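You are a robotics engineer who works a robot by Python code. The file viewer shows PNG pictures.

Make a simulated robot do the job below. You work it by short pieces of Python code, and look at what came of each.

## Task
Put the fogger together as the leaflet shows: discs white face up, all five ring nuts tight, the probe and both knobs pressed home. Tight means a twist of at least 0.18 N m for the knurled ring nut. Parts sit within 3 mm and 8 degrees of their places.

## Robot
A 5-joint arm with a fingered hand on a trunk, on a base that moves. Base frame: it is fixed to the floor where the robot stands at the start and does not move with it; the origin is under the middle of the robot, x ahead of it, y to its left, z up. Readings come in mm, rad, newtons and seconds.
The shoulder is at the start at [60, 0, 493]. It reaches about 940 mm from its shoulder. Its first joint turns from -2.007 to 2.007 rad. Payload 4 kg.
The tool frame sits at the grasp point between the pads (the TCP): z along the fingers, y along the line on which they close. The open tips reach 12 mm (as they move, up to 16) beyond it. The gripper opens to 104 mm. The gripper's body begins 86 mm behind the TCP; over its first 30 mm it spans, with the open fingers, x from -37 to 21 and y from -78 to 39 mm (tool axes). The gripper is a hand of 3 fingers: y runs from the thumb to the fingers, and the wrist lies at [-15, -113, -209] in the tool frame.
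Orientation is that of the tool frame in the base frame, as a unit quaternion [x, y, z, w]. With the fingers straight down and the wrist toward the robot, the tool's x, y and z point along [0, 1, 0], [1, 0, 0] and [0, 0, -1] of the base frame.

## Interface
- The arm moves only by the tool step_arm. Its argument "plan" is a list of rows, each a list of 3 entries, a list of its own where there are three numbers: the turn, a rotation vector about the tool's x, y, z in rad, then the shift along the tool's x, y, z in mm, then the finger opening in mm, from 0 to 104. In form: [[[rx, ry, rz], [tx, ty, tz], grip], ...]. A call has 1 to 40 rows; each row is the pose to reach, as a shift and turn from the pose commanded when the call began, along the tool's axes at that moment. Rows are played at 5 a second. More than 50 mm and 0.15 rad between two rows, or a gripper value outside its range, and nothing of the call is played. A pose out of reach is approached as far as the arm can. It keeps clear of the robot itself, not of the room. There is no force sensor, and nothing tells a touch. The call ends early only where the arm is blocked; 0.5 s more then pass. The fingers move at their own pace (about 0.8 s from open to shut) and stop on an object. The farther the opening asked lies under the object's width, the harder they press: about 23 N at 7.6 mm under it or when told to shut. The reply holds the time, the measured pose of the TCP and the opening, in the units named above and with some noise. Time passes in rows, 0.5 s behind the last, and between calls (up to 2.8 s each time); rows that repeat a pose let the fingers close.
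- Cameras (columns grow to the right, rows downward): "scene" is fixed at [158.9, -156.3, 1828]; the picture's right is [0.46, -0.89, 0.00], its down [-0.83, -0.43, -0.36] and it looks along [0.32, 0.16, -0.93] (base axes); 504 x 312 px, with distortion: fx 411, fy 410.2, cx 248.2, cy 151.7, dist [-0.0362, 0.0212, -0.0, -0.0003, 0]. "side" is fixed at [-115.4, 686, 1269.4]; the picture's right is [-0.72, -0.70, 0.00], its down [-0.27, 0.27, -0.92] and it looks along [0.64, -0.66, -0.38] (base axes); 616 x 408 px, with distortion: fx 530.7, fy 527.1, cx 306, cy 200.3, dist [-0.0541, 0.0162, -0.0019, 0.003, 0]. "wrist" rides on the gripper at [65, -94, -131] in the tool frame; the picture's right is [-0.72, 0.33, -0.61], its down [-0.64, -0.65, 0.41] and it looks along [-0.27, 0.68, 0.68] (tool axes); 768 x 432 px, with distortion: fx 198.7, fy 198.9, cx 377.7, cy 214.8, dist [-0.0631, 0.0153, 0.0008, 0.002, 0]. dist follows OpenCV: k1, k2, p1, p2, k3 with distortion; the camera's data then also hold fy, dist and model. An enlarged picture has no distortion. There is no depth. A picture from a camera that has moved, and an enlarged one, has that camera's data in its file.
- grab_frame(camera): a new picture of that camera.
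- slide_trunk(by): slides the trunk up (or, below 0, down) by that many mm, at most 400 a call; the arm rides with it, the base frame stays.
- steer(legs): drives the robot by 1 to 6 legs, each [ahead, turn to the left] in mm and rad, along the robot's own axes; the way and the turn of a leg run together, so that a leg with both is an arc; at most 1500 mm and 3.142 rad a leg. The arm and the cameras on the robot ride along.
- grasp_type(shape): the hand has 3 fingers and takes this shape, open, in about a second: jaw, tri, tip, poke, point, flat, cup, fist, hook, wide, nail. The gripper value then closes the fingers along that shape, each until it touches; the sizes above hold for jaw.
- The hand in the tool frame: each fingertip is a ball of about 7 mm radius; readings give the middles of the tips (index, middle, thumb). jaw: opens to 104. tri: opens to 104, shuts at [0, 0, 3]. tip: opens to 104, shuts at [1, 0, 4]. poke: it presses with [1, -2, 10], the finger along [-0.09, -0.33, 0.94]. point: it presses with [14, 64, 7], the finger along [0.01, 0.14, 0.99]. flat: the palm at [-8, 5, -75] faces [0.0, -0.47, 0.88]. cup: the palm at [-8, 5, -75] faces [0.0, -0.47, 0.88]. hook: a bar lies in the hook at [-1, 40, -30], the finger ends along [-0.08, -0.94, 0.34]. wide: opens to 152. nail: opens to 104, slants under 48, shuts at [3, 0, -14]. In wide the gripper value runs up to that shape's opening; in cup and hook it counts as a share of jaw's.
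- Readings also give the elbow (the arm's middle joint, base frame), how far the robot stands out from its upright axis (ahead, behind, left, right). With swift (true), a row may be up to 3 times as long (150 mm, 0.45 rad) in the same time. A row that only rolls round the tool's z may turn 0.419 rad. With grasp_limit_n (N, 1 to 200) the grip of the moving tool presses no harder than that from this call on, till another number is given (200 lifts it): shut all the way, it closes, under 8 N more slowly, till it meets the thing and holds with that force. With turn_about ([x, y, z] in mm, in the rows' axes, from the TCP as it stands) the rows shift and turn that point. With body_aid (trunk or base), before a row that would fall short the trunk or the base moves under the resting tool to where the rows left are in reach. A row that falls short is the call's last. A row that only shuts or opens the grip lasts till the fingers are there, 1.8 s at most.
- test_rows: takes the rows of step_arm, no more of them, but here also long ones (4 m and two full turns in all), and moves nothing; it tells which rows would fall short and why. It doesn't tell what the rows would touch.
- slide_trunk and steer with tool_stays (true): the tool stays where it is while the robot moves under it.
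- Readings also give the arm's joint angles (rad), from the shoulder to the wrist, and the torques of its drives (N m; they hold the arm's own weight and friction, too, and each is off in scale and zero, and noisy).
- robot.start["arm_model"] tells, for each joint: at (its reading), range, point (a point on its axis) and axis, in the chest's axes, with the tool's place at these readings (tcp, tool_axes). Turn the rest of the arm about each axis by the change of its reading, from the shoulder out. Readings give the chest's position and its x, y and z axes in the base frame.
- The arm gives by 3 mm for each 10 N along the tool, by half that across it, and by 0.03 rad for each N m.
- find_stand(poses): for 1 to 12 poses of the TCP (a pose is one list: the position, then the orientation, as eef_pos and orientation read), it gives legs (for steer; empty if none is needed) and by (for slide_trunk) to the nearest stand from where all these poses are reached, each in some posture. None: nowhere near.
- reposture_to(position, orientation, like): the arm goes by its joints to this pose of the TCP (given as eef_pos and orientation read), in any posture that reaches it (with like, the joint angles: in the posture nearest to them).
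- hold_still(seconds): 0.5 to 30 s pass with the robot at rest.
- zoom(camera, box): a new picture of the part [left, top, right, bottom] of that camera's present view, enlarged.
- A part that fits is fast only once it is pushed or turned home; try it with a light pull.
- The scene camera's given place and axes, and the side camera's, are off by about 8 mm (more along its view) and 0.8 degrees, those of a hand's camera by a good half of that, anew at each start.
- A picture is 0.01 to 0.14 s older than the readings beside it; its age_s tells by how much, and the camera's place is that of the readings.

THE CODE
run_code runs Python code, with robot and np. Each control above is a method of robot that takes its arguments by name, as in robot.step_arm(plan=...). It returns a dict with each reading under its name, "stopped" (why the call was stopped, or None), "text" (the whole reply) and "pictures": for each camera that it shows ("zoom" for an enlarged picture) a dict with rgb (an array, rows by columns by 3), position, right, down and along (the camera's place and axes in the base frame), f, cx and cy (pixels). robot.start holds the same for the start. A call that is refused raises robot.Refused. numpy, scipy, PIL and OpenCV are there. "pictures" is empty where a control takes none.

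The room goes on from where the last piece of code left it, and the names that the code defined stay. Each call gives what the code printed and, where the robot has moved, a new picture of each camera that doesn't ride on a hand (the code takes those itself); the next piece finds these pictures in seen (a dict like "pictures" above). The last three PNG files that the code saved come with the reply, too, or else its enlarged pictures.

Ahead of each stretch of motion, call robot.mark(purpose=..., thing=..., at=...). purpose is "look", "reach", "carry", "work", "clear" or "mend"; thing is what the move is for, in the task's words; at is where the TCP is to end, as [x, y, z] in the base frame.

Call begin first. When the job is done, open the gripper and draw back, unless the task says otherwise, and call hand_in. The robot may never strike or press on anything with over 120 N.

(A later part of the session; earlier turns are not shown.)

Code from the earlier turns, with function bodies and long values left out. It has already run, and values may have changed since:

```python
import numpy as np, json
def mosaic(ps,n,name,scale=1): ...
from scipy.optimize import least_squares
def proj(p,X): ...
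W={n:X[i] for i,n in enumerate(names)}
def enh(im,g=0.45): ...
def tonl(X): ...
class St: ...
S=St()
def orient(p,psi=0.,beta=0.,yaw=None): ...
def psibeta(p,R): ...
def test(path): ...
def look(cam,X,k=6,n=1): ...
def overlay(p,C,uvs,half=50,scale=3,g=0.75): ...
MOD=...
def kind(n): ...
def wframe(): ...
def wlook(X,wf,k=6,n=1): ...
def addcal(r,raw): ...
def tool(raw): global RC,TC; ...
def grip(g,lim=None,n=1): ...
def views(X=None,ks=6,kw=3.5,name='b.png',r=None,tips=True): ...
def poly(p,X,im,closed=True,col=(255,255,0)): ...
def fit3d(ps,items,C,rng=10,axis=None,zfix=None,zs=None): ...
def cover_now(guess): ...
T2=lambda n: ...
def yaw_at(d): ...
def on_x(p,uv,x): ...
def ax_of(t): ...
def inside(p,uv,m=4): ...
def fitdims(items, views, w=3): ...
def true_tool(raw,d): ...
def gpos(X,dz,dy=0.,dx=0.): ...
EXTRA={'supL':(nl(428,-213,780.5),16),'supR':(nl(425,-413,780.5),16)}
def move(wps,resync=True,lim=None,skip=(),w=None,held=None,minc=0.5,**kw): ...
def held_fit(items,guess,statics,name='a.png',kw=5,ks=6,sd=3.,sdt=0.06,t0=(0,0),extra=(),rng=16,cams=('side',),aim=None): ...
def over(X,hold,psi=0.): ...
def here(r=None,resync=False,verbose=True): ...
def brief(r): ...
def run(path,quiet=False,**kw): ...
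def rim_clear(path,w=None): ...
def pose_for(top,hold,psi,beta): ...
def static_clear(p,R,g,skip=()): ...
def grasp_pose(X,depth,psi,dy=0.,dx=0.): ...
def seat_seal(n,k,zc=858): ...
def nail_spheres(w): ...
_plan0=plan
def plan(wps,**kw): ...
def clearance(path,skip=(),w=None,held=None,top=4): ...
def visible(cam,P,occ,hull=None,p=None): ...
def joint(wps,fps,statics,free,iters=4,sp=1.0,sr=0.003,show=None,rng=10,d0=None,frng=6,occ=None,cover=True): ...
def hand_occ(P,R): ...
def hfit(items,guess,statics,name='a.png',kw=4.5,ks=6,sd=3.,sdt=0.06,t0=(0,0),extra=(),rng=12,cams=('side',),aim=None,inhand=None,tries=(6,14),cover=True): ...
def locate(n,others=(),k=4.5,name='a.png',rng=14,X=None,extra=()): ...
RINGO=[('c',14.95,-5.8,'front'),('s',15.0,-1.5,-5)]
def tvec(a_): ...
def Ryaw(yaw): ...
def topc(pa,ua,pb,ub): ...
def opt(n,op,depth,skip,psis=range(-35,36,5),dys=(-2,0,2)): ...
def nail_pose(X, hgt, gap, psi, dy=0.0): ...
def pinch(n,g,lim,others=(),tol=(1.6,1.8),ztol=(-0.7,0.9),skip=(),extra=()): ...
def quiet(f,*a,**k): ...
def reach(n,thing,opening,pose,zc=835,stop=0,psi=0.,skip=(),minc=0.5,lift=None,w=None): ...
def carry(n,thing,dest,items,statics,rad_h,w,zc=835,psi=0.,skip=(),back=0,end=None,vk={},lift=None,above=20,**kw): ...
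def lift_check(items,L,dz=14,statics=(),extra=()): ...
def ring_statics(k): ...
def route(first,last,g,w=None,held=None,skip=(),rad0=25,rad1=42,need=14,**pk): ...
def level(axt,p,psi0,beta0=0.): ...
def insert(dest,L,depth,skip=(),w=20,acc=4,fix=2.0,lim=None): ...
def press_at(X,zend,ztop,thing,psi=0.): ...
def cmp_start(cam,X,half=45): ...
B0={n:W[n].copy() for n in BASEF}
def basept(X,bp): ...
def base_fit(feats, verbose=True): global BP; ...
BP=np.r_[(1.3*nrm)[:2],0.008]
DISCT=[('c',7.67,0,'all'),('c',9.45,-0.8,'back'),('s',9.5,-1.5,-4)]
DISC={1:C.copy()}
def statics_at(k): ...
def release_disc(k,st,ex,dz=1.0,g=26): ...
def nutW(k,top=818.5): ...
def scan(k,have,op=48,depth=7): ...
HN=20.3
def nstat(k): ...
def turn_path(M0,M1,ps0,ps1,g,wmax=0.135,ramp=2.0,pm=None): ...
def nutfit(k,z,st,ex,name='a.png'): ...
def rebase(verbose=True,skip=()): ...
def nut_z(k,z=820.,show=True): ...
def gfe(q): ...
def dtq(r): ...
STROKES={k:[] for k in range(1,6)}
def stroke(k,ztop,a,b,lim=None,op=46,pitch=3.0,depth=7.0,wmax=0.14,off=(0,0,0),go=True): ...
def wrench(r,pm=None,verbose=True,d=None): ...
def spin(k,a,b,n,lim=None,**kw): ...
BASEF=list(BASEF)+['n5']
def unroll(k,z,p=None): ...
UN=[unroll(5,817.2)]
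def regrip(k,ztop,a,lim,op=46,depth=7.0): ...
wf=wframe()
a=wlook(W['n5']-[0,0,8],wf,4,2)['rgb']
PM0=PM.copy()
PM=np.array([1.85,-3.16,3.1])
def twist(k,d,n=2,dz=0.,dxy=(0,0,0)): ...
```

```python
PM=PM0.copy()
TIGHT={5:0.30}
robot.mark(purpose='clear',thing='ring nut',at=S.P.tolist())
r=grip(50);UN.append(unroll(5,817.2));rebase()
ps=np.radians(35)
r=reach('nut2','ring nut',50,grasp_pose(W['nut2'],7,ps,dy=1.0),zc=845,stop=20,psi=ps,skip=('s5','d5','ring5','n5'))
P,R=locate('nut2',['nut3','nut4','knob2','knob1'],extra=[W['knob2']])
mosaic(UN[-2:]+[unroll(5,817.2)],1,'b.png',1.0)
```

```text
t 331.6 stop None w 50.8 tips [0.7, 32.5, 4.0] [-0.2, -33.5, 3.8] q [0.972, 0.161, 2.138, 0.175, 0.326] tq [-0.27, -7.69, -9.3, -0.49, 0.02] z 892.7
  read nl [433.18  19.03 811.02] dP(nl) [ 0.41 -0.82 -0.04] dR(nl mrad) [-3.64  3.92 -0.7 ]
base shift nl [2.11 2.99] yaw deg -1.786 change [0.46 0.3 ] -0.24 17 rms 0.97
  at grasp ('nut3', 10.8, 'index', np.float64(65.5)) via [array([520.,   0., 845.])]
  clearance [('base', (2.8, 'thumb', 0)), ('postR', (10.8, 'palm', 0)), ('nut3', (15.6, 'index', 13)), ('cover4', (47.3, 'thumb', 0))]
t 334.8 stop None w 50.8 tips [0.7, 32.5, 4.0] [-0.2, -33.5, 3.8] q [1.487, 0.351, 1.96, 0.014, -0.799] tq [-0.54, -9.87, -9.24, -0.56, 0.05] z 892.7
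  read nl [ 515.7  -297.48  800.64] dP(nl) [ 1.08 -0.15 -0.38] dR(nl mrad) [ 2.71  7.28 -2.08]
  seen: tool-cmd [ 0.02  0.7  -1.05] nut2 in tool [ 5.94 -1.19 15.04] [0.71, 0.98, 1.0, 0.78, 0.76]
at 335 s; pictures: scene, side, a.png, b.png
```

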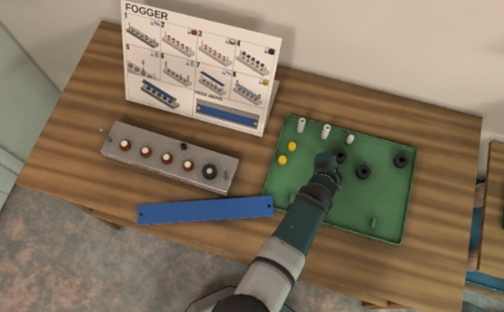

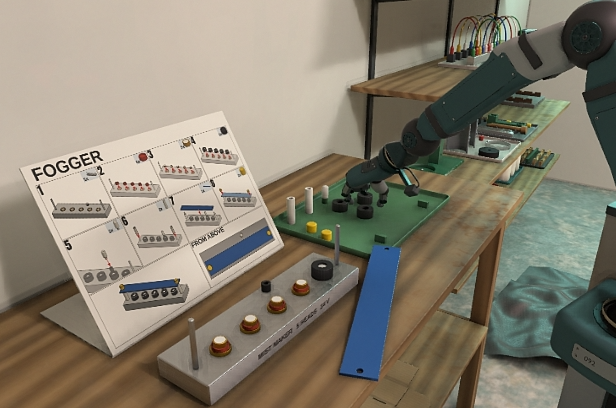

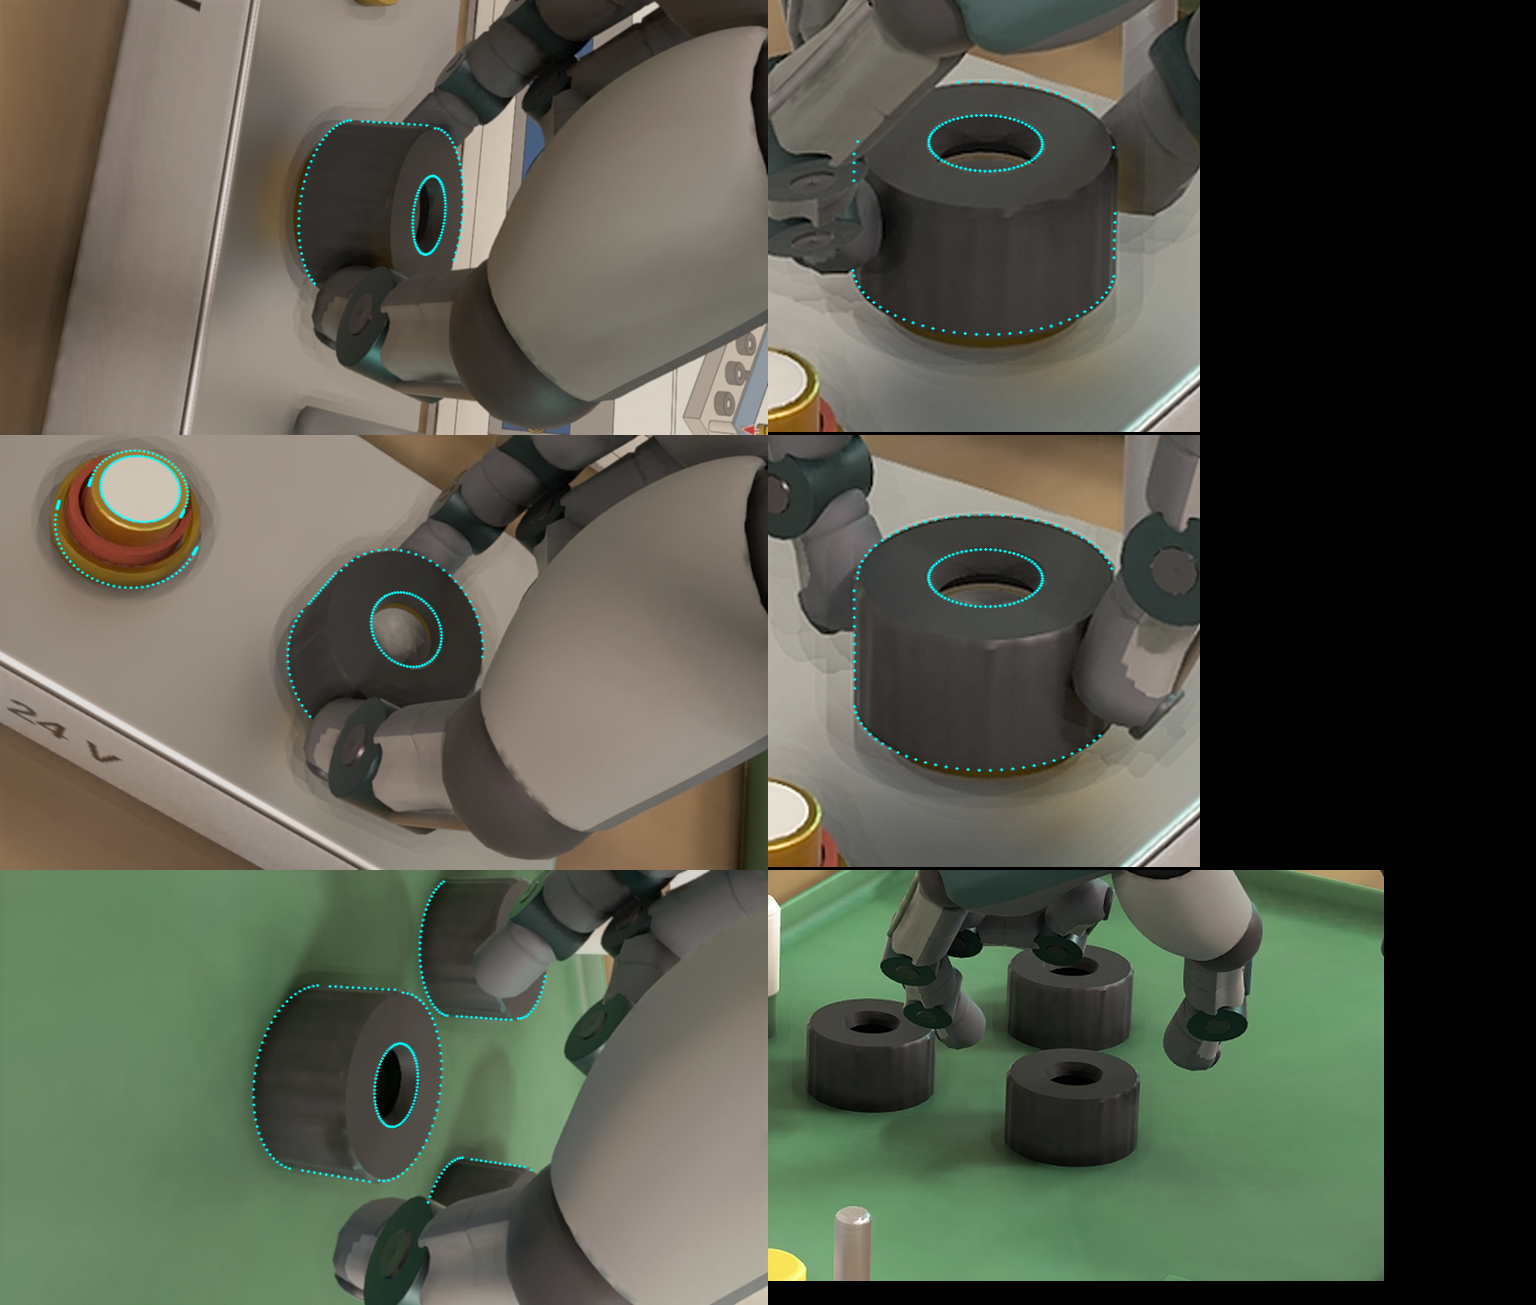

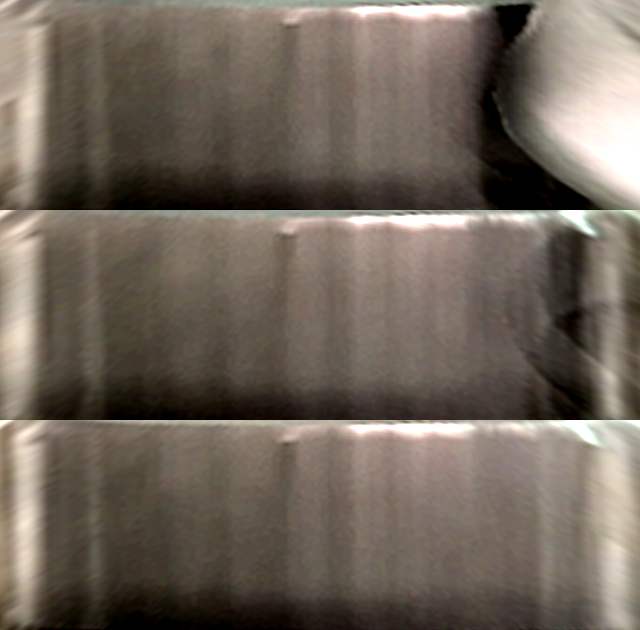

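```python
rebase()
def nstat(k):
    st=[];ex=[]
    if k>1: st+=[(RINGO,W['ring%d'%(k-1)]),(DISCT,DISC[k-1])];ex=[W['ring%d'%(k-1)]]
    else: st+=[(MOD['post'],W['postL'])];ex=[W['postL']-[0,0,60]]
    if k<5: st+=[(MOD['nut'],W['n%d'%(k+1)])];ex+=[W['n%d'%(k+1)]-[0,0,10]]
    return st,ex
def pick_nut(n,others,exn):
    r=pinch(n,0,8,others,extra=[W[m] for m in exn])
    st=[(MOD[kind(m)],W[m]) for m in others]
    hfit(MOD['nut'],W[n],st,sd=2,extra=[W[m] for m in exn],kw=4)
    assert np.degrees(np.hypot(*S.ax[:2]))<4 and min(S.Qh[:1])>0.6
def carry_nut(n,k,ps,top=829.):
    st,ex=nstat(k)
    dest=np.r_[W['ring%d'%k][:2],top]
    C,ax=carry(n,'ring nut',dest,MOD['nut'],st,(19,HN),33,zc=850,psi=ps,skip=('s%d'%k,'ring%d'%k)+(('d%d'%k,) if top<836 else ()),extra=ex,end=10,above=24,kw=4,cams=('side','scene'))
    print('bottom off',tonl(C-HN*ax-W['ring%d'%k]));return C,ax
pick_nut('nut2',['nut3','nut4','knob2','knob1'],['knob2'])
C,ax=carry_nut('nut2',4,ps,top=838)
```

```text
base shift nl [2.1  2.95] yaw deg -1.794 change [-0.01 -0.04] -0.009 19 rms 0.9
  seen: tool-cmd [ 0.02  0.69 -1.06] nut2 in tool [ 5.94 -1.19 15.04] [0.71, 0.98, 0.96, 0.79, 0.76]
  clearance [('nut3', (10.8, 'index', 3)), ('nut4', (57.8, 'index', 3)), ('supL0', (67.3, 'camera', 3)), ('coverE4', (69.8, 'camera', 3))]
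t 335.9 stop None w 50.8 tips [0.7, 32.5, 4.0] [-0.2, -33.5, 3.8] q [1.489, 0.387, 1.97, -0.033, -0.801] tq [-0.11, -9.79, -9.25, -0.56, 0.02] z 892.7
  read nl [ 515.65 -298.52  781.6 ] dP(nl) [ 1.03 -1.18  0.58] dR(nl mrad) [ 4.31  6.87 -2.72]
  seen: tool-cmd [ 0.4  -0.52 -0.06] nut2 in tool [-2.88 -1.2  -1.85] [0.7, 0.72, 0.68, 0.67]
t 337.6 stop None w 33.6 tips [-0.8, 23.2, 4.3] [0.0, -24.4, 2.5] q [1.489, 0.387, 1.97, -0.033, -0.801] tq [-0.31, -9.79, -9.23, -0.54, 0.04] z 892.7
  read nl [ 515.57 -298.45  781.69] dP(nl) [ 0.55 -0.59  0.73] dR(nl mrad) [ 4.26  7.09 -2.66]
  part nl [ 515.69 -299.41  784.48] tilt [0.19 0.6 ] in tool [-3.1  -0.13 -1.71] tool-cmd [0.17 0.13 0.44] {(0, 0): 0.86, (0, 4): 0.62, (1, 2): 0.74, (1, 3): 0.68, (2, 4): 0.95}
  clearance [('d4', (8.2, 'held', 15)), ('nut3', (14.4, 'index', 0)), ('postR', (18.4, 'thumb', 10)), ('n5', (18.8, 'thumb', 15))]
t 341.3 stop None w 33.6 tips [-0.8, 23.2, 4.3] [1.2, -23.0, 3.0] q [0.768, 0.134, 2.145, 0.04, -0.803] tq [-0.4, -7.64, -9.35, -0.48, 0.07] z 892.7
  read nl [428.39  86.03 836.09] dP(nl) [-0.15 -1.12  1.18] dR(nl mrad) [-0.86 -0.21 -0.97]
  part nl [429.43  86.84 839.19] tilt [-0.95 -0.59] in tool [-2.62 -0.28 -1.68] tool-cmd [-0.16  0.58  1.47] {(0, 0): 1.0, (0, 3): 0.66, (1, 0): 0.7, (1, 1): 0.61, (2, 2): 0.63, (3, 3): 0.75, (4, 3): 0.65}
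bottom off [-0.24  0.83 15.93]
at 341 s; pictures: scene, side, a.png
```

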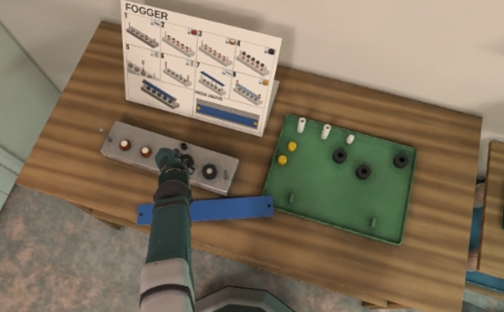

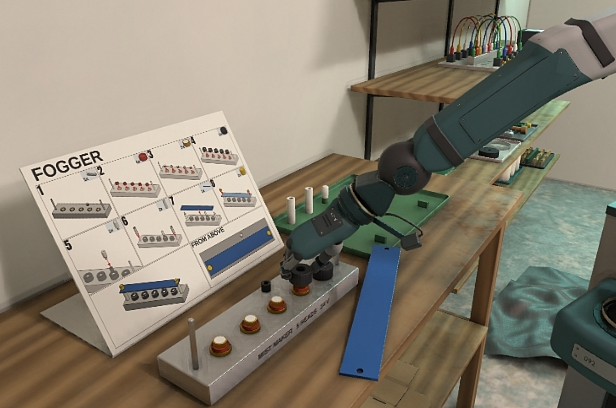

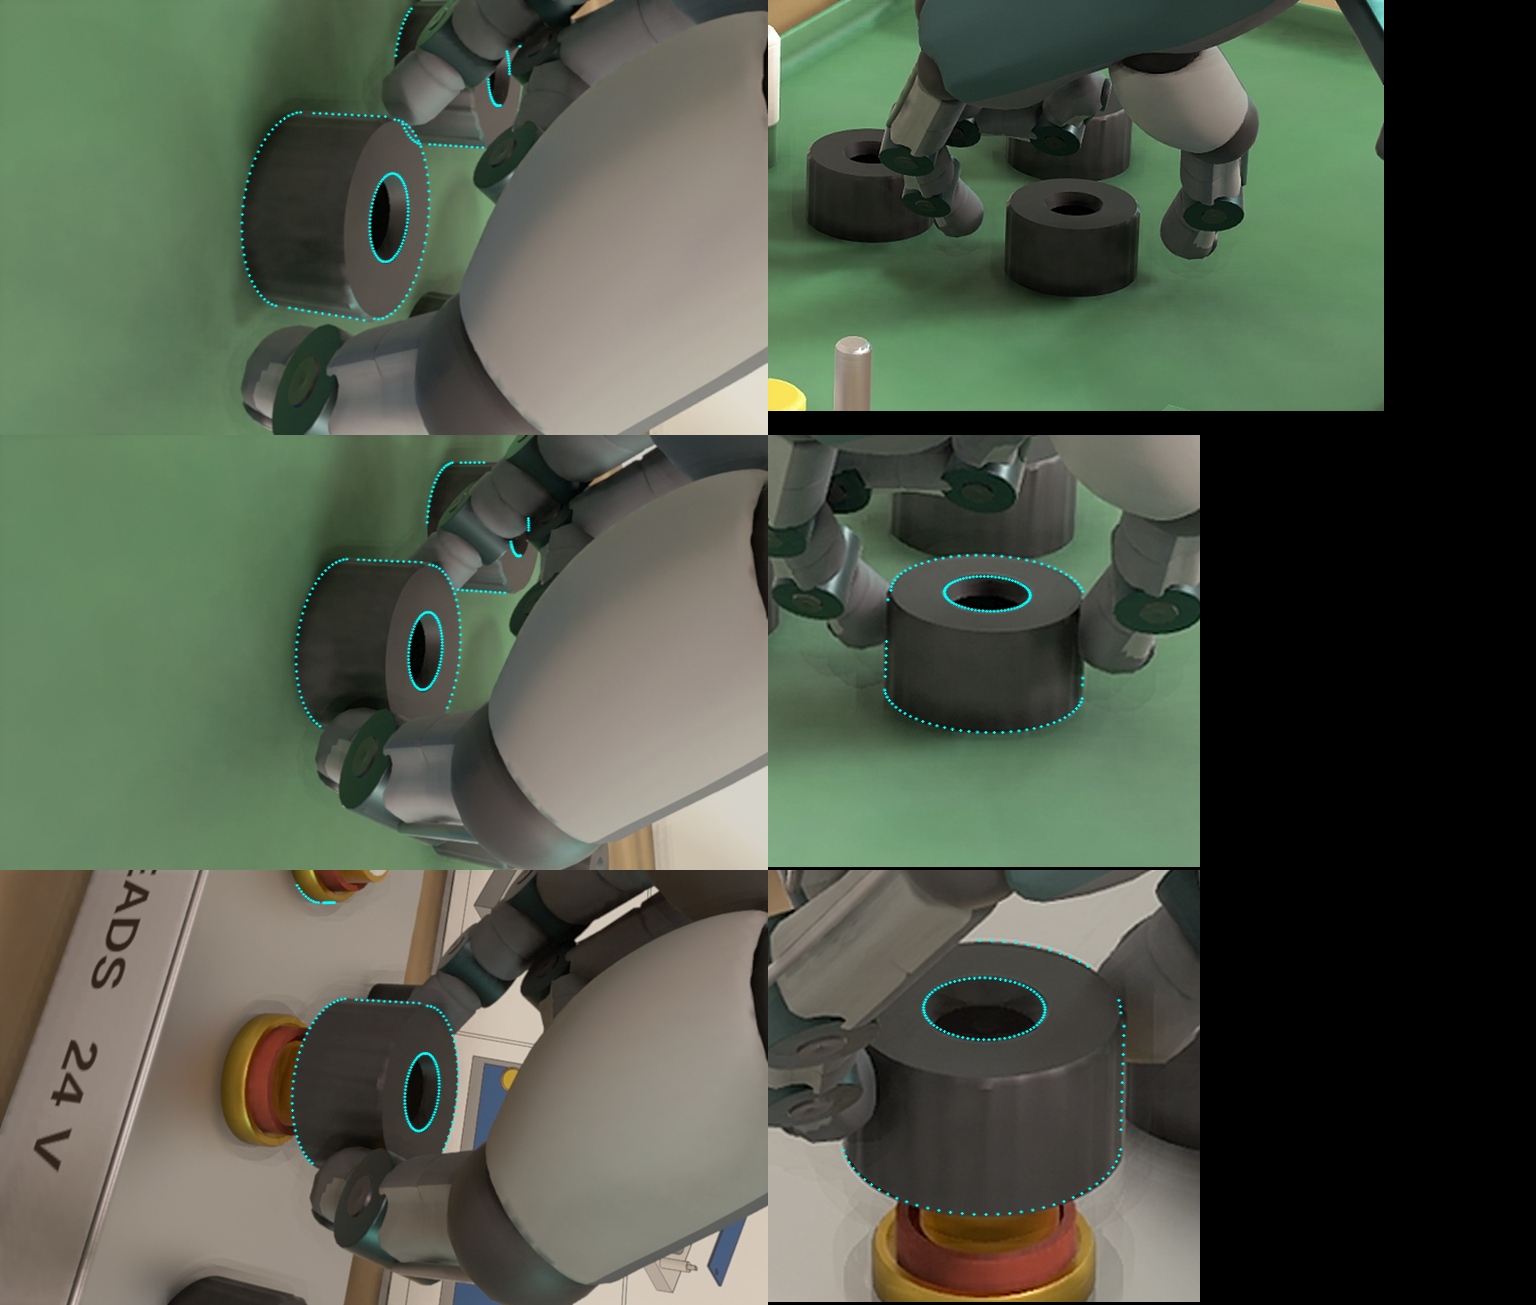

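```python
def seat_nut(k,st,ex):
    S.P=0.5*(S.P+S.Pv);S.hold=S.Rv.T@(S.C-S.Pv);axt=S.Rv.T@S.ax;dR=S.R.T@S.Rv;botl=dR@(S.hold-HN*axt)
    ps,be=psibeta(S.P,S.R)
    if np.degrees(np.hypot(*S.ax[:2]))>2.0: ps,be=level(dR@axt,S.P,ps,be);print('  levelled',np.degrees([ps,be]))
    tgt=pose_for(np.r_[W['ring%d'%k][:2],820.3-HN],botl,ps,be);dz=S.P[2]-tgt[2]
    path=[(tgt+[0,0,dz*f],orient(tgt,ps,be),0) for f in(0.82,0.55,0.32,0.16,0.06,0)]
    clearance(path,('floor','ring%d'%k,'s%d'%k,'d%d'%k),w=33,top=3)
    r=run(path);S.psi=ps;wrench(r)
    C,ax=hfit(MOD['nut'],None,st,inhand=S.hold,extra=ex,kw=4,cams=('side','scene'));print('bottom off',tonl(C-HN*ax-W['ring%d'%k]));nut_z(k,821.3);return C,ax
st,ex=nstat(4)
C,ax=seat_nut(4,st,ex)
```

```text
clearance [('base', (8.4, 'thumb', 5)), ('d3', (13.6, 'index', 5)), ('n5', (14.3, 'thumb', 5))]
t 342.9 stop None w 32.9 tips [-0.8, 23.2, 4.3] [1.2, -23.0, 3.0] q [0.77, 0.168, 2.162, -0.012, -0.803] tq [0.05, -7.66, -8.46, -0.37, 0.04] z 892.7
  force on part nl [-0.9 -1.   0.2] twist cw 0.003 +- 0.063 tilt [-0.    0.03]
  part nl [429.98  86.3  821.33] tilt [-0.97 -0.47] in tool [-2.95 -0.1  -1.82] tool-cmd [0.03 0.23 0.75] {(0, 0): 1.0, (0, 3): 0.74, (1, 0): 0.73, (1, 1): 0.61, (2, 2): 0.65, (3, 3): 0.58, (4, 3): 0.85}
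bottom off [ 0.31  0.25 -1.94]
  nut 4 z/side/q hole,bottom,all [(np.float64(821.48), np.float64(-0.02), 0.77), (np.float64(820.57), np.float64(-0.02), 0.75), (np.float64(820.88), np.float64(0.07), 0.63)]
at 343 s; pictures: scene, side, a.png
```

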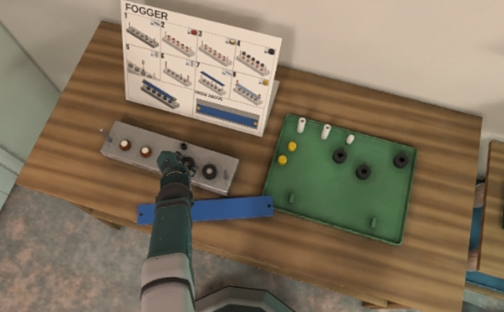

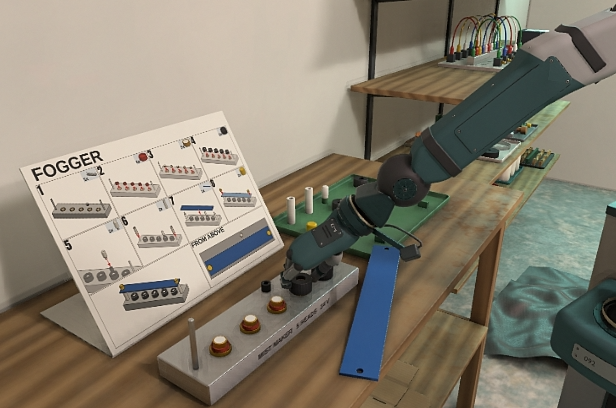

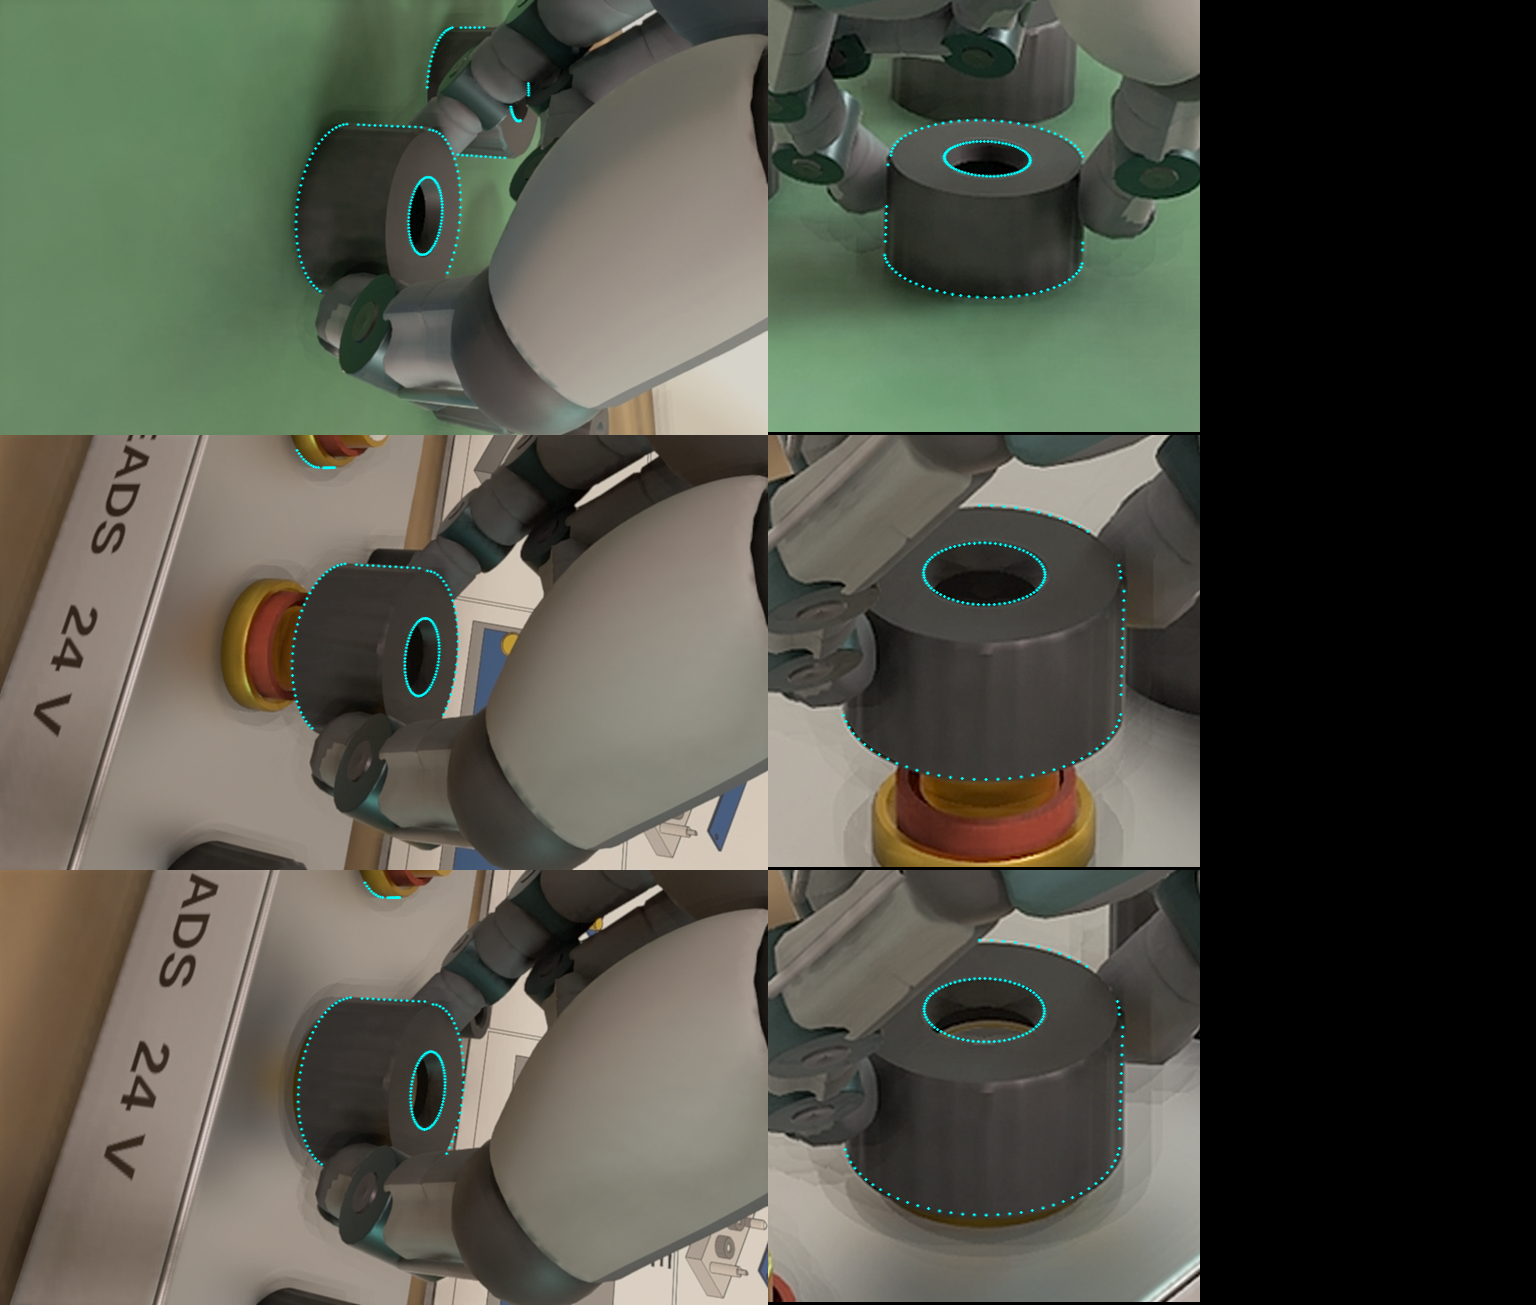

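```python
def first_stroke(k,b,press=1.0):
    pm=S.hold-7.0*(S.Rv.T@[0,0,1.]);print('  pinch point',pm)
    M=S.P+S.R@pm;M1=np.r_[W['ring%d'%k][:2],821.3-7-press];print('  ',tonl(M1-M))
    a=S.psi;b=np.radians(b)
    path=turn_path(M1,M1-[0,0,1.5*(a-b)/2/np.pi],a,b,0,pm=pm)
    c=clearance(path,('floor','ring%d'%k,'s%d'%k,'d%d'%k),w=33,top=3);assert c[0][1][0]>2
    robot.mark(purpose='work',thing='ring nut',at=path[-1][0].tolist())
    r=run(path);S.psi=b;wrench(r);STROKES[k].append(round(np.degrees(a-b)))
    nm='n%d'%k;W[nm]=np.r_[W['ring%d'%k][:2],821.];B0[nm]=least_squares(lambda v:basept(v,BP)-W[nm],W[nm]).x
    if nm not in BASEF: BASEF.append(nm)
    return r
def znut(k,z):
    nut_z(k,z);z=np.mean([S.nz[0][0]-0.2,S.nz[1][0]+0.3,S.nz[2][0]+0.1]);nm='n%d'%k;W[nm][2]=z;B0[nm][2]=z;print('  top',round(z,2));return z
r=first_stroke(4,-20,1.5);rebase();z=znut(4,821);ZS=[S.zim];mosaic(ZS,3,'b.png')
```

```text
pinch point [ 1.05 -0.29  4.28]
   [ 0.31  0.22 -0.5 ]
  clearance [('base', (6.8, 'thumb', 10)), ('sock', (13.3, 'index', 6)), ('d3', (13.7, 'index', 0))]
t 345.6 stop None w 33.5 tips [-0.8, 23.2, 4.3] [0.0, -24.0, 2.6] q [0.857, 0.19, 2.098, 0.157, 0.445] tq [0.95, -7.31, -7.26, -0.04, -0.06] z 892.7
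  force on part nl [-1.1 -2.8 -1.2] twist cw 0.081 +- 0.046 tilt [0.   0.05]
base shift nl [2.13 2.95] yaw deg -1.788 change [0.02 0.  ] 0.007 13 rms 0.87
  nut 4 z/side/q hole,bottom,all [(np.float64(820.97), np.float64(0.12), 0.69), (np.float64(820.2), np.float64(-0.05), 0.62), (np.float64(820.63), np.float64(-0.04), 0.62)]
  top 820.67
at 346 s; pictures: scene, side, b.png
```

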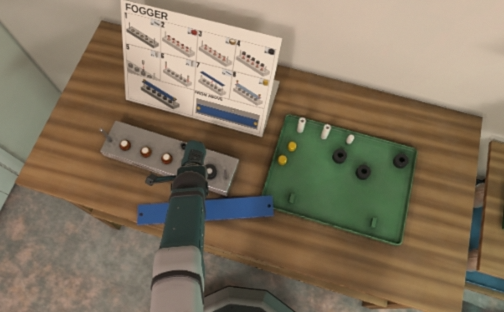

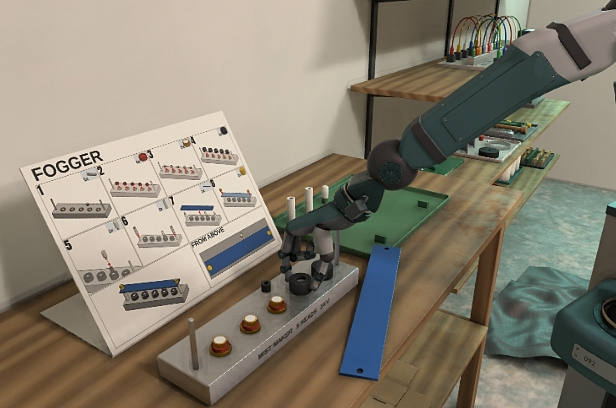

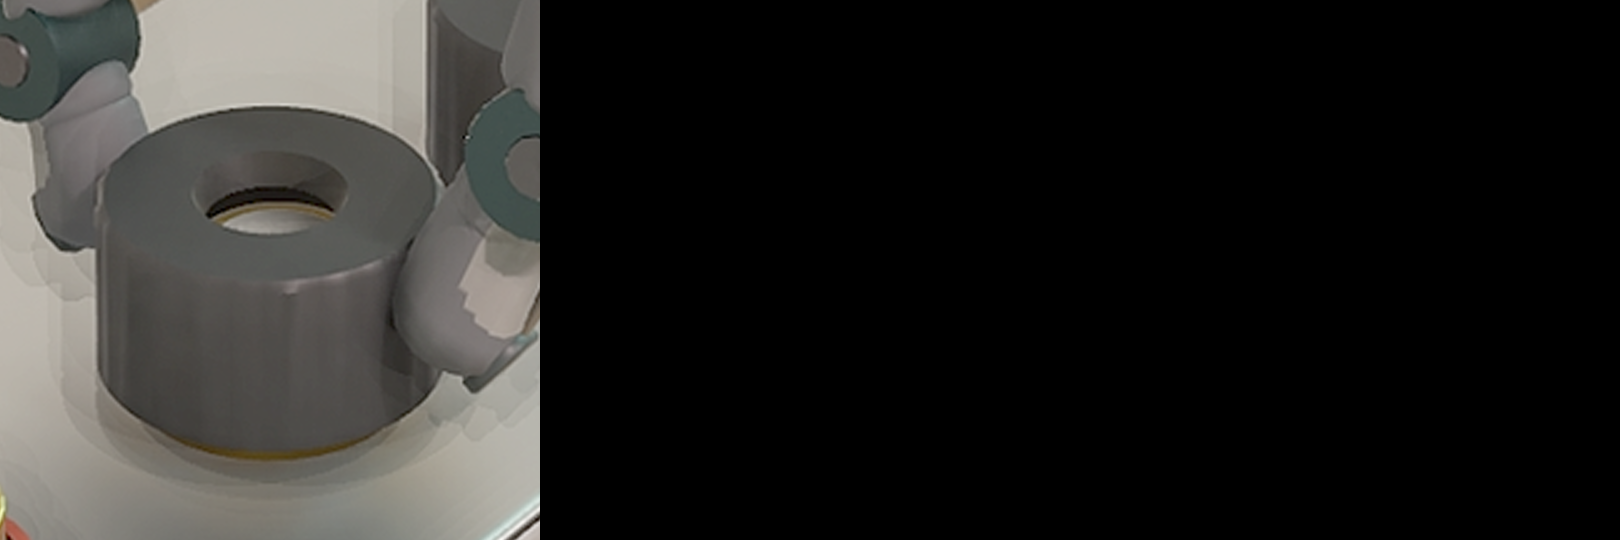

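```python
IT=np.array([0.8,55.5,3.0]);BD=np.radians(-15)
def dial_pose(k,ang,zc,rr=13.,ps=0.,it=None):
    az=np.arctan2(*(W['ring%d'%k]-np.r_[S.sh[:2],0])[[1,0]])
    c=np.r_[W['ring%d'%k][:2]+rr*np.array([np.cos(az-ang),np.sin(az-ang)]),zc];p=pose_for(c,IT if it is None else it,ps,BD);return p,orient(p,ps,BD)
def to_dial(k,ztop,gap=10.5,ps=0.,go=True):
    p,R=dial_pose(k,0,ztop+gap,ps=ps);ps0=S.psi;keep=S.grip
    up=S.P+[0,0,15];S.grip=48
    path=_plan0([(up,ps0*0.85+ps*.15,0,48),(p+[0,0,9],ps,BD,100),(p,ps,BD,100)],acc=9,rad=8,wmax=0.13);S.grip=keep
    path=[(S.P.copy(),S.R.copy(),48)]+[(a,b,48 if a[2]<up[2]-2 and i<4 else 100) for i,(a,b,g) in enumerate(path)]
    print([(round(a[2]),g) for a,b,g in path])
    sk=('floor','ring%d'%k,'s%d'%k,'d%d'%k)
    clearance(path,sk+('n%d'%k,),top=4)
    circ=[dial_pose(k,a,817.2+5,ps=ps)+(100,) for a in np.linspace(0,2*np.pi,13)]
    print([static_clear(a,b,100,sk+('n%d'%k,))[:3] for a,b,g in circ[::3]])
    if go:
        robot.mark(purpose='reach',thing='ring nut',at=p.tolist());r=run(path);here(r);S.psi=ps;return r
    test(path)
to_dial(4,820.7,go=False)
```

```text
[(816, 48), (819, 48), (827, 48), (831, 100), (831, 100), (830, 100), (829, 100), (828, 100), (824, 100), (820, 100)]
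  clearance [('base', (6.8, 'thumb', 0)), ('sock', (17.1, 'index', 3)), ('cover5', (21.9, 'thumb', 9)), ('cover6', (23.4, 'thumb', 9))]
[('cover5', 12.9, 'thumb'), ('cover5', 12.9, 'thumb'), ('cover5', 12.9, 'thumb'), ('cover5', 12.9, 'thumb'), ('cover5', 12.9, 'thumb')]
every row is in reach
fingertips at the last pose, as now bent (base frame): [[393.0, 151.0, 822.0], [364.0, 121.0, 877.0], [355.0, 126.0, 811.0]]
at 346 s; pictures: scene, side
```

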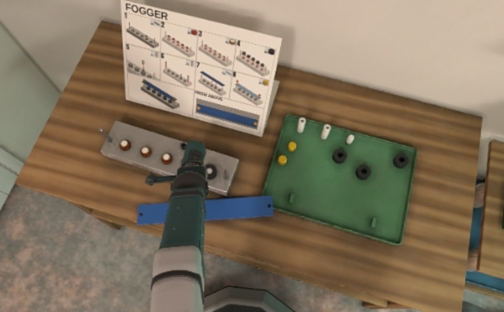

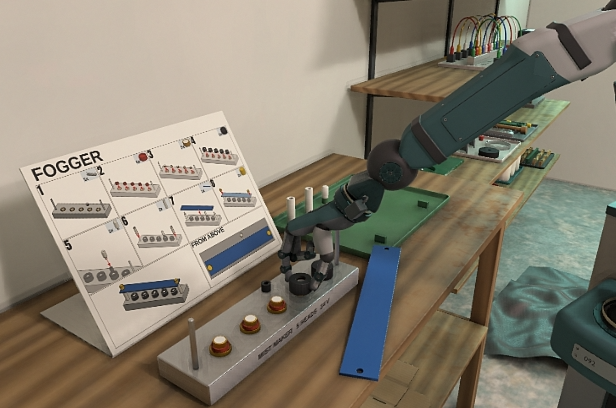

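```python
def to_dial(k,ztop,gap=10.5,ps=0.,go=True):
    p,R=dial_pose(k,0,ztop+gap,ps=ps);ps0=S.psi;keep=S.grip
    up=S.P+[0,0,19];S.grip=48
    path=_plan0([(up,ps0*0.85+ps*.15,0,48),(p+[0,0,9],ps,BD,100),(p,ps,BD,100)],acc=9,rad=8,wmax=0.13);S.grip=keep
    path=[(S.P.copy(),S.R.copy(),48)]+[(a,b,48 if i<2 else 100) for i,(a,b,g) in enumerate(path)]
    sk=('floor','ring%d'%k,'s%d'%k,'d%d'%k)
    c=clearance(path,sk+('n%d'%k,),top=4);assert c[0][1][0]>2
    others=[n for n in W if n!='n%d'%k]+list(EXTRA)+['base','leaflet']
    print('  to the nut',[[static_clear(a,b,g,[o for o in W if o!='n%d'%k]+['base'])[1] for a,b,_ in path[2:]] for g in(60,100)])
    if go:
        robot.mark(purpose='reach',thing='ring nut',at=p.tolist());r=run(path);here(r);S.psi=ps;return r
r=to_dial(4,820.7)
def tipview(k,name='b.png'):
    X=W['n%d'%k];st=[(MOD['nut'],X)]+nstat(k)[0];wf=wframe();Pr,Rr=tool(wf['raw']);sh=[]
    ps_=[wlook(X-[0,0,8],wf,4.5,2)]+[wlook(x,wf,5) for x in nstat(k)[1]]
    d,_,Q=joint(ps_,[],st,[],show=sh,d0=np.r_[0,0,0,0.75*(S.P-Pr)],rng=12,occ=hand_occ(Pr,Rr));P,R=true_tool(wf['raw'],d);S.Pv,S.Rv=P,R
    t=P+R@np.array(S.r['fingertips'][0]);print('  tool-cmd',tonl(P-S.P),'index from nut top',tonl(t-X),Q)
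    p=look('side',X,6,3);a=np.linspace(0,2*np.pi,40);uv=proj(p,t+7*(np.outer(np.cos(a),p['right'])+np.outer(np.sin(a),p['down'])))
    mosaic([sh[0],overlay(p,X+[0,0,6],uv,108,2.5,0.6)],2,name);return t
t=tipview(4)
```

```text
clearance [('base', (6.8, 'thumb', 0)), ('sock', (18.5, 'index', 0)), ('cover5', (21.9, 'thumb', 9)), ('cover6', (23.4, 'thumb', 9))]
  to the nut [[10.7, 10.1, 5.6, 5.1, 5.6, 5.5, 1.8, -2.7], [25.9, 28.4, 21.5, 14.2, 10.7, 10.2, 6.9, 2.5]]
t 348.6 stop None w 96.4 tips [-0.8, 55.4, 3.1] [-0.5, -58.4, 1.5] q [0.829, 0.049, 2.349, -0.161, 0.002] tq [-0.24, -6.12, -9.37, -0.54, 0.06] z 892.7
  read nl [393.08  69.35 820.06] dP(nl) [ 0.96 -0.27  0.32] dR(nl mrad) [ 0.14  3.78 -4.86]
  tool-cmd [0.13 0.26 0.88] index from nut top [12.68  3.8  11.2 ] {(0, 0): 0.62, (0, 1): 0.98, (0, 2): 0.34, (1, 0): 0.48, (1, 1): 0.75, (1, 2): 0.57, (2, 3): 0.13}
at 349 s; pictures: scene, side, b.png
```

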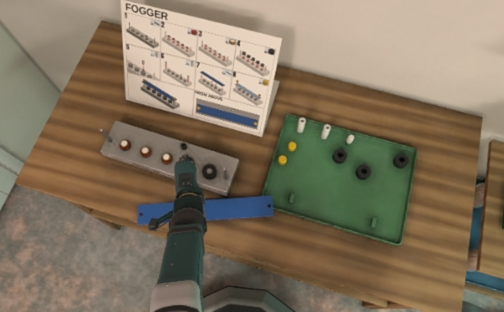

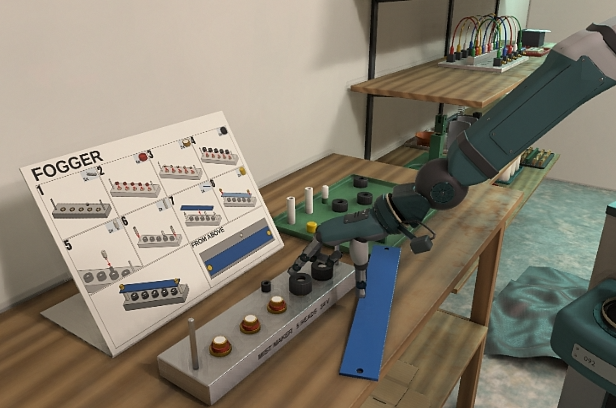

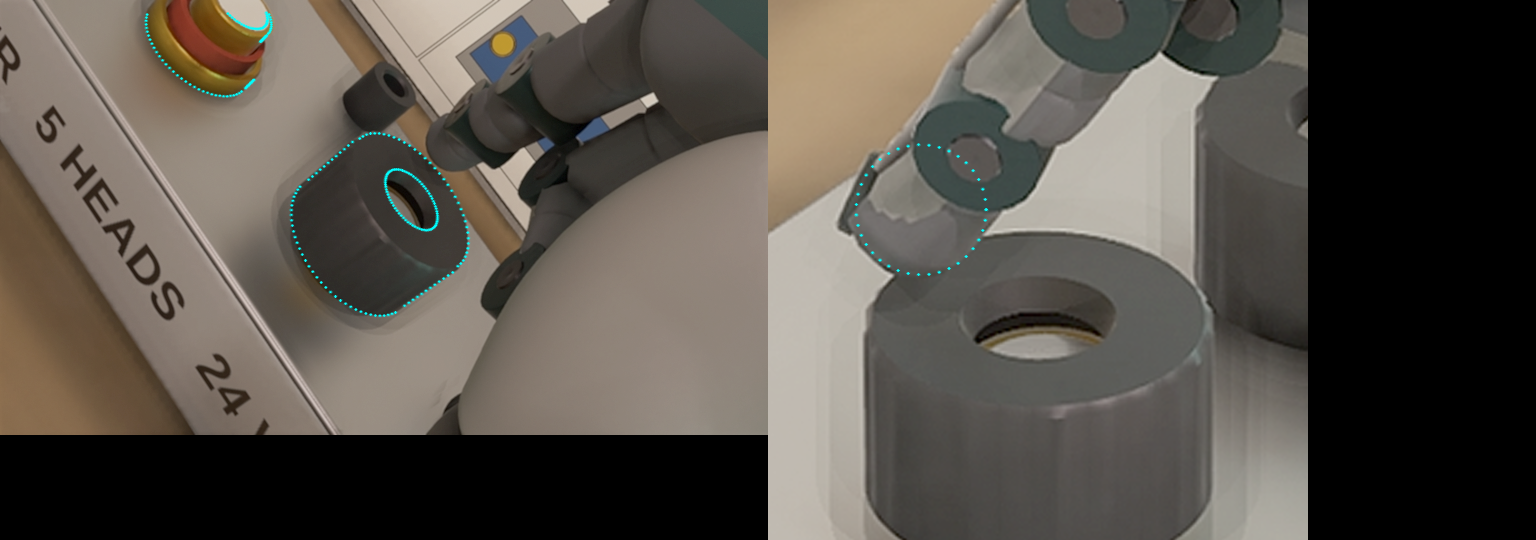

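```python
IT=np.array([-0.2,55.4,3.1])
p,R=dial_pose(4,0,820.7+4.5)
robot.mark(purpose='work',thing='ring nut',at=p.tolist())
r=run([(S.P+0.65*(p-S.P),R,100),(p,R,100)]);wrench(r,IT);t=tipview(4)
```

```text
t 349.4 stop None w 96.5 tips [0.4, 57.1, 2.9] [-0.5, -58.4, 1.5] q [0.827, 0.063, 2.356, -0.182, 0.003] tq [0.15, -5.54, -7.74, -0.45, 0.01] z 892.7
  force on part nl [-0.1 -0.9 -0.9] twist cw -0.034 +- 0.040 tilt [-0.    0.04]
  tool-cmd [-0.24  0.12  1.49] index from nut top [13.02  6.22  6.62] {(0, 0): 0.58, (0, 1): 0.98, (0, 2): 0.44, (1, 0): 0.45, (1, 1): 0.7, (1, 2): 0.61}
at 349 s; pictures: scene, side, b.png
```

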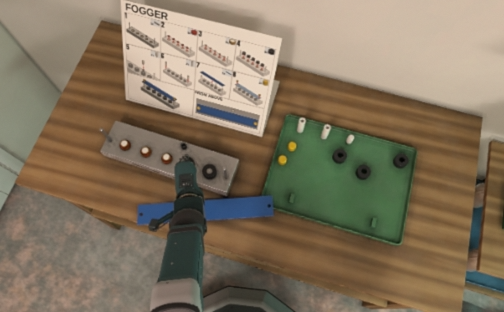

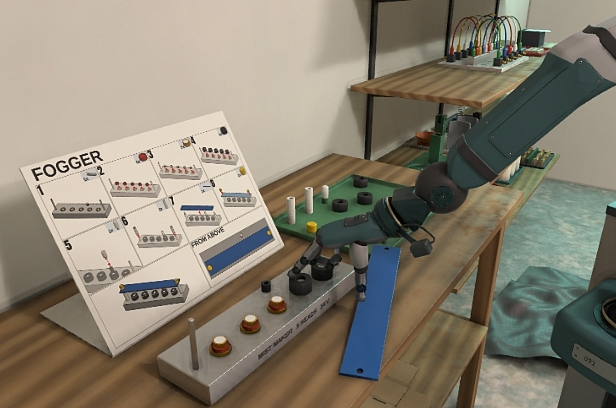

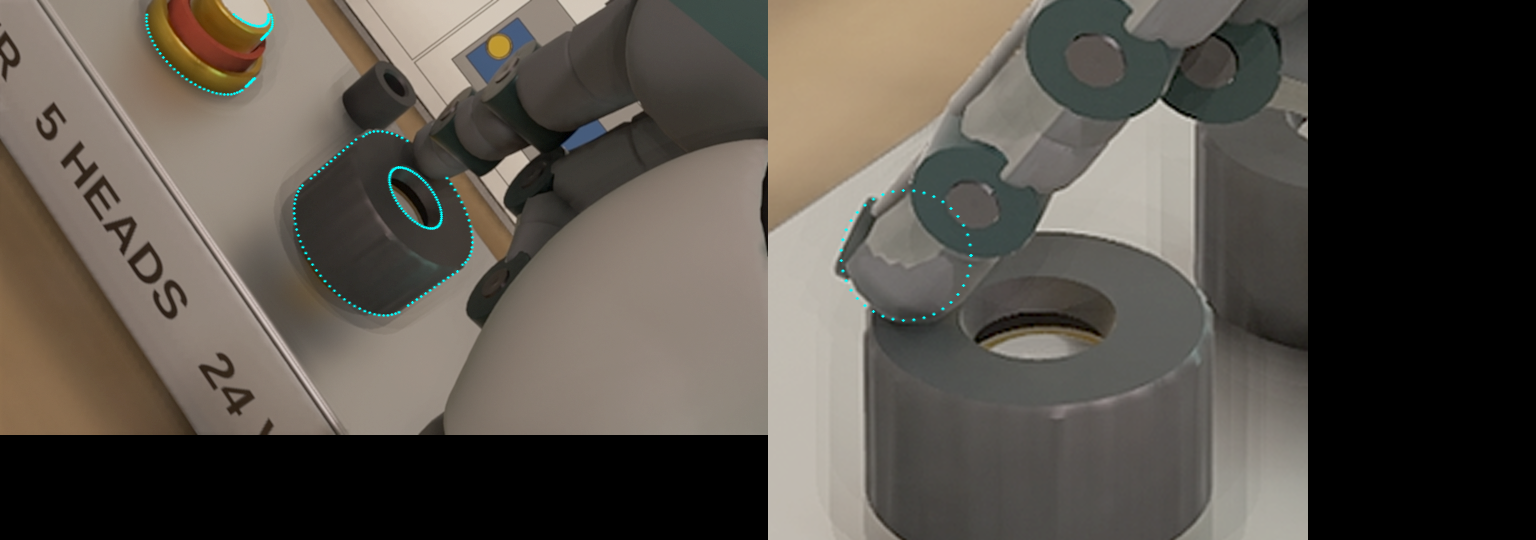

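```python
def dial(k,z0,a0,turns,h,rr=13.7,per=14,it=None,ps=0.):
    n=int(np.ceil(turns*per))+1;w=np.ones(n);w[0]=w[-1]=0.5;an=a0+np.cumsum(w)/w.sum()*turns*2*np.pi
    path=[dial_pose(k,a,z0+h-1.5*(a-a0)/2/np.pi,rr,ps,it)+(100,) for a in an]
    robot.mark(purpose='work',thing='ring nut',at=path[-1][0].tolist())
    r=run(path);S.ang=an[-1];wrench(r,IT);return r
IT2=np.array([0.2,58.0,2.6])
r=dial(4,820.7,0,1,2.5,it=IT2);rebase();z=znut(4,819.5);t=tipview(4)
```

```text
t 352.8 stop None w 95.0 tips [1.8, 56.2, 3.2] [-0.5, -58.4, 1.5] q [0.824, 0.063, 2.374, -0.213, 0.0] tq [1.53, -3.25, -5.53, 0.28, -0.03] z 893.5
  force on part nl [ 1.6 -3.  -5. ] twist cw -0.060 +- 0.040 tilt [-0.    0.08]
base shift nl [2.06 2.95] yaw deg -1.824 change [-0.07 -0.  ] -0.036 16 rms 1.71
  nut 4 z/side/q hole,bottom,all [(np.float64(820.04), np.float64(0.13), 0.71), (np.float64(819.64), np.float64(-0.11), 1.0), (np.float64(819.87), np.float64(-0.13), 0.68)]
  top 819.92
  tool-cmd [-1.19  1.63  2.61] index from nut top [9.11 8.17 4.14] {(0, 0): 0.68, (0, 1): 1.0, (1, 0): 0.53, (1, 1): 0.92, (1, 2): 0.45}
at 353 s; pictures: scene, side, b.png
```

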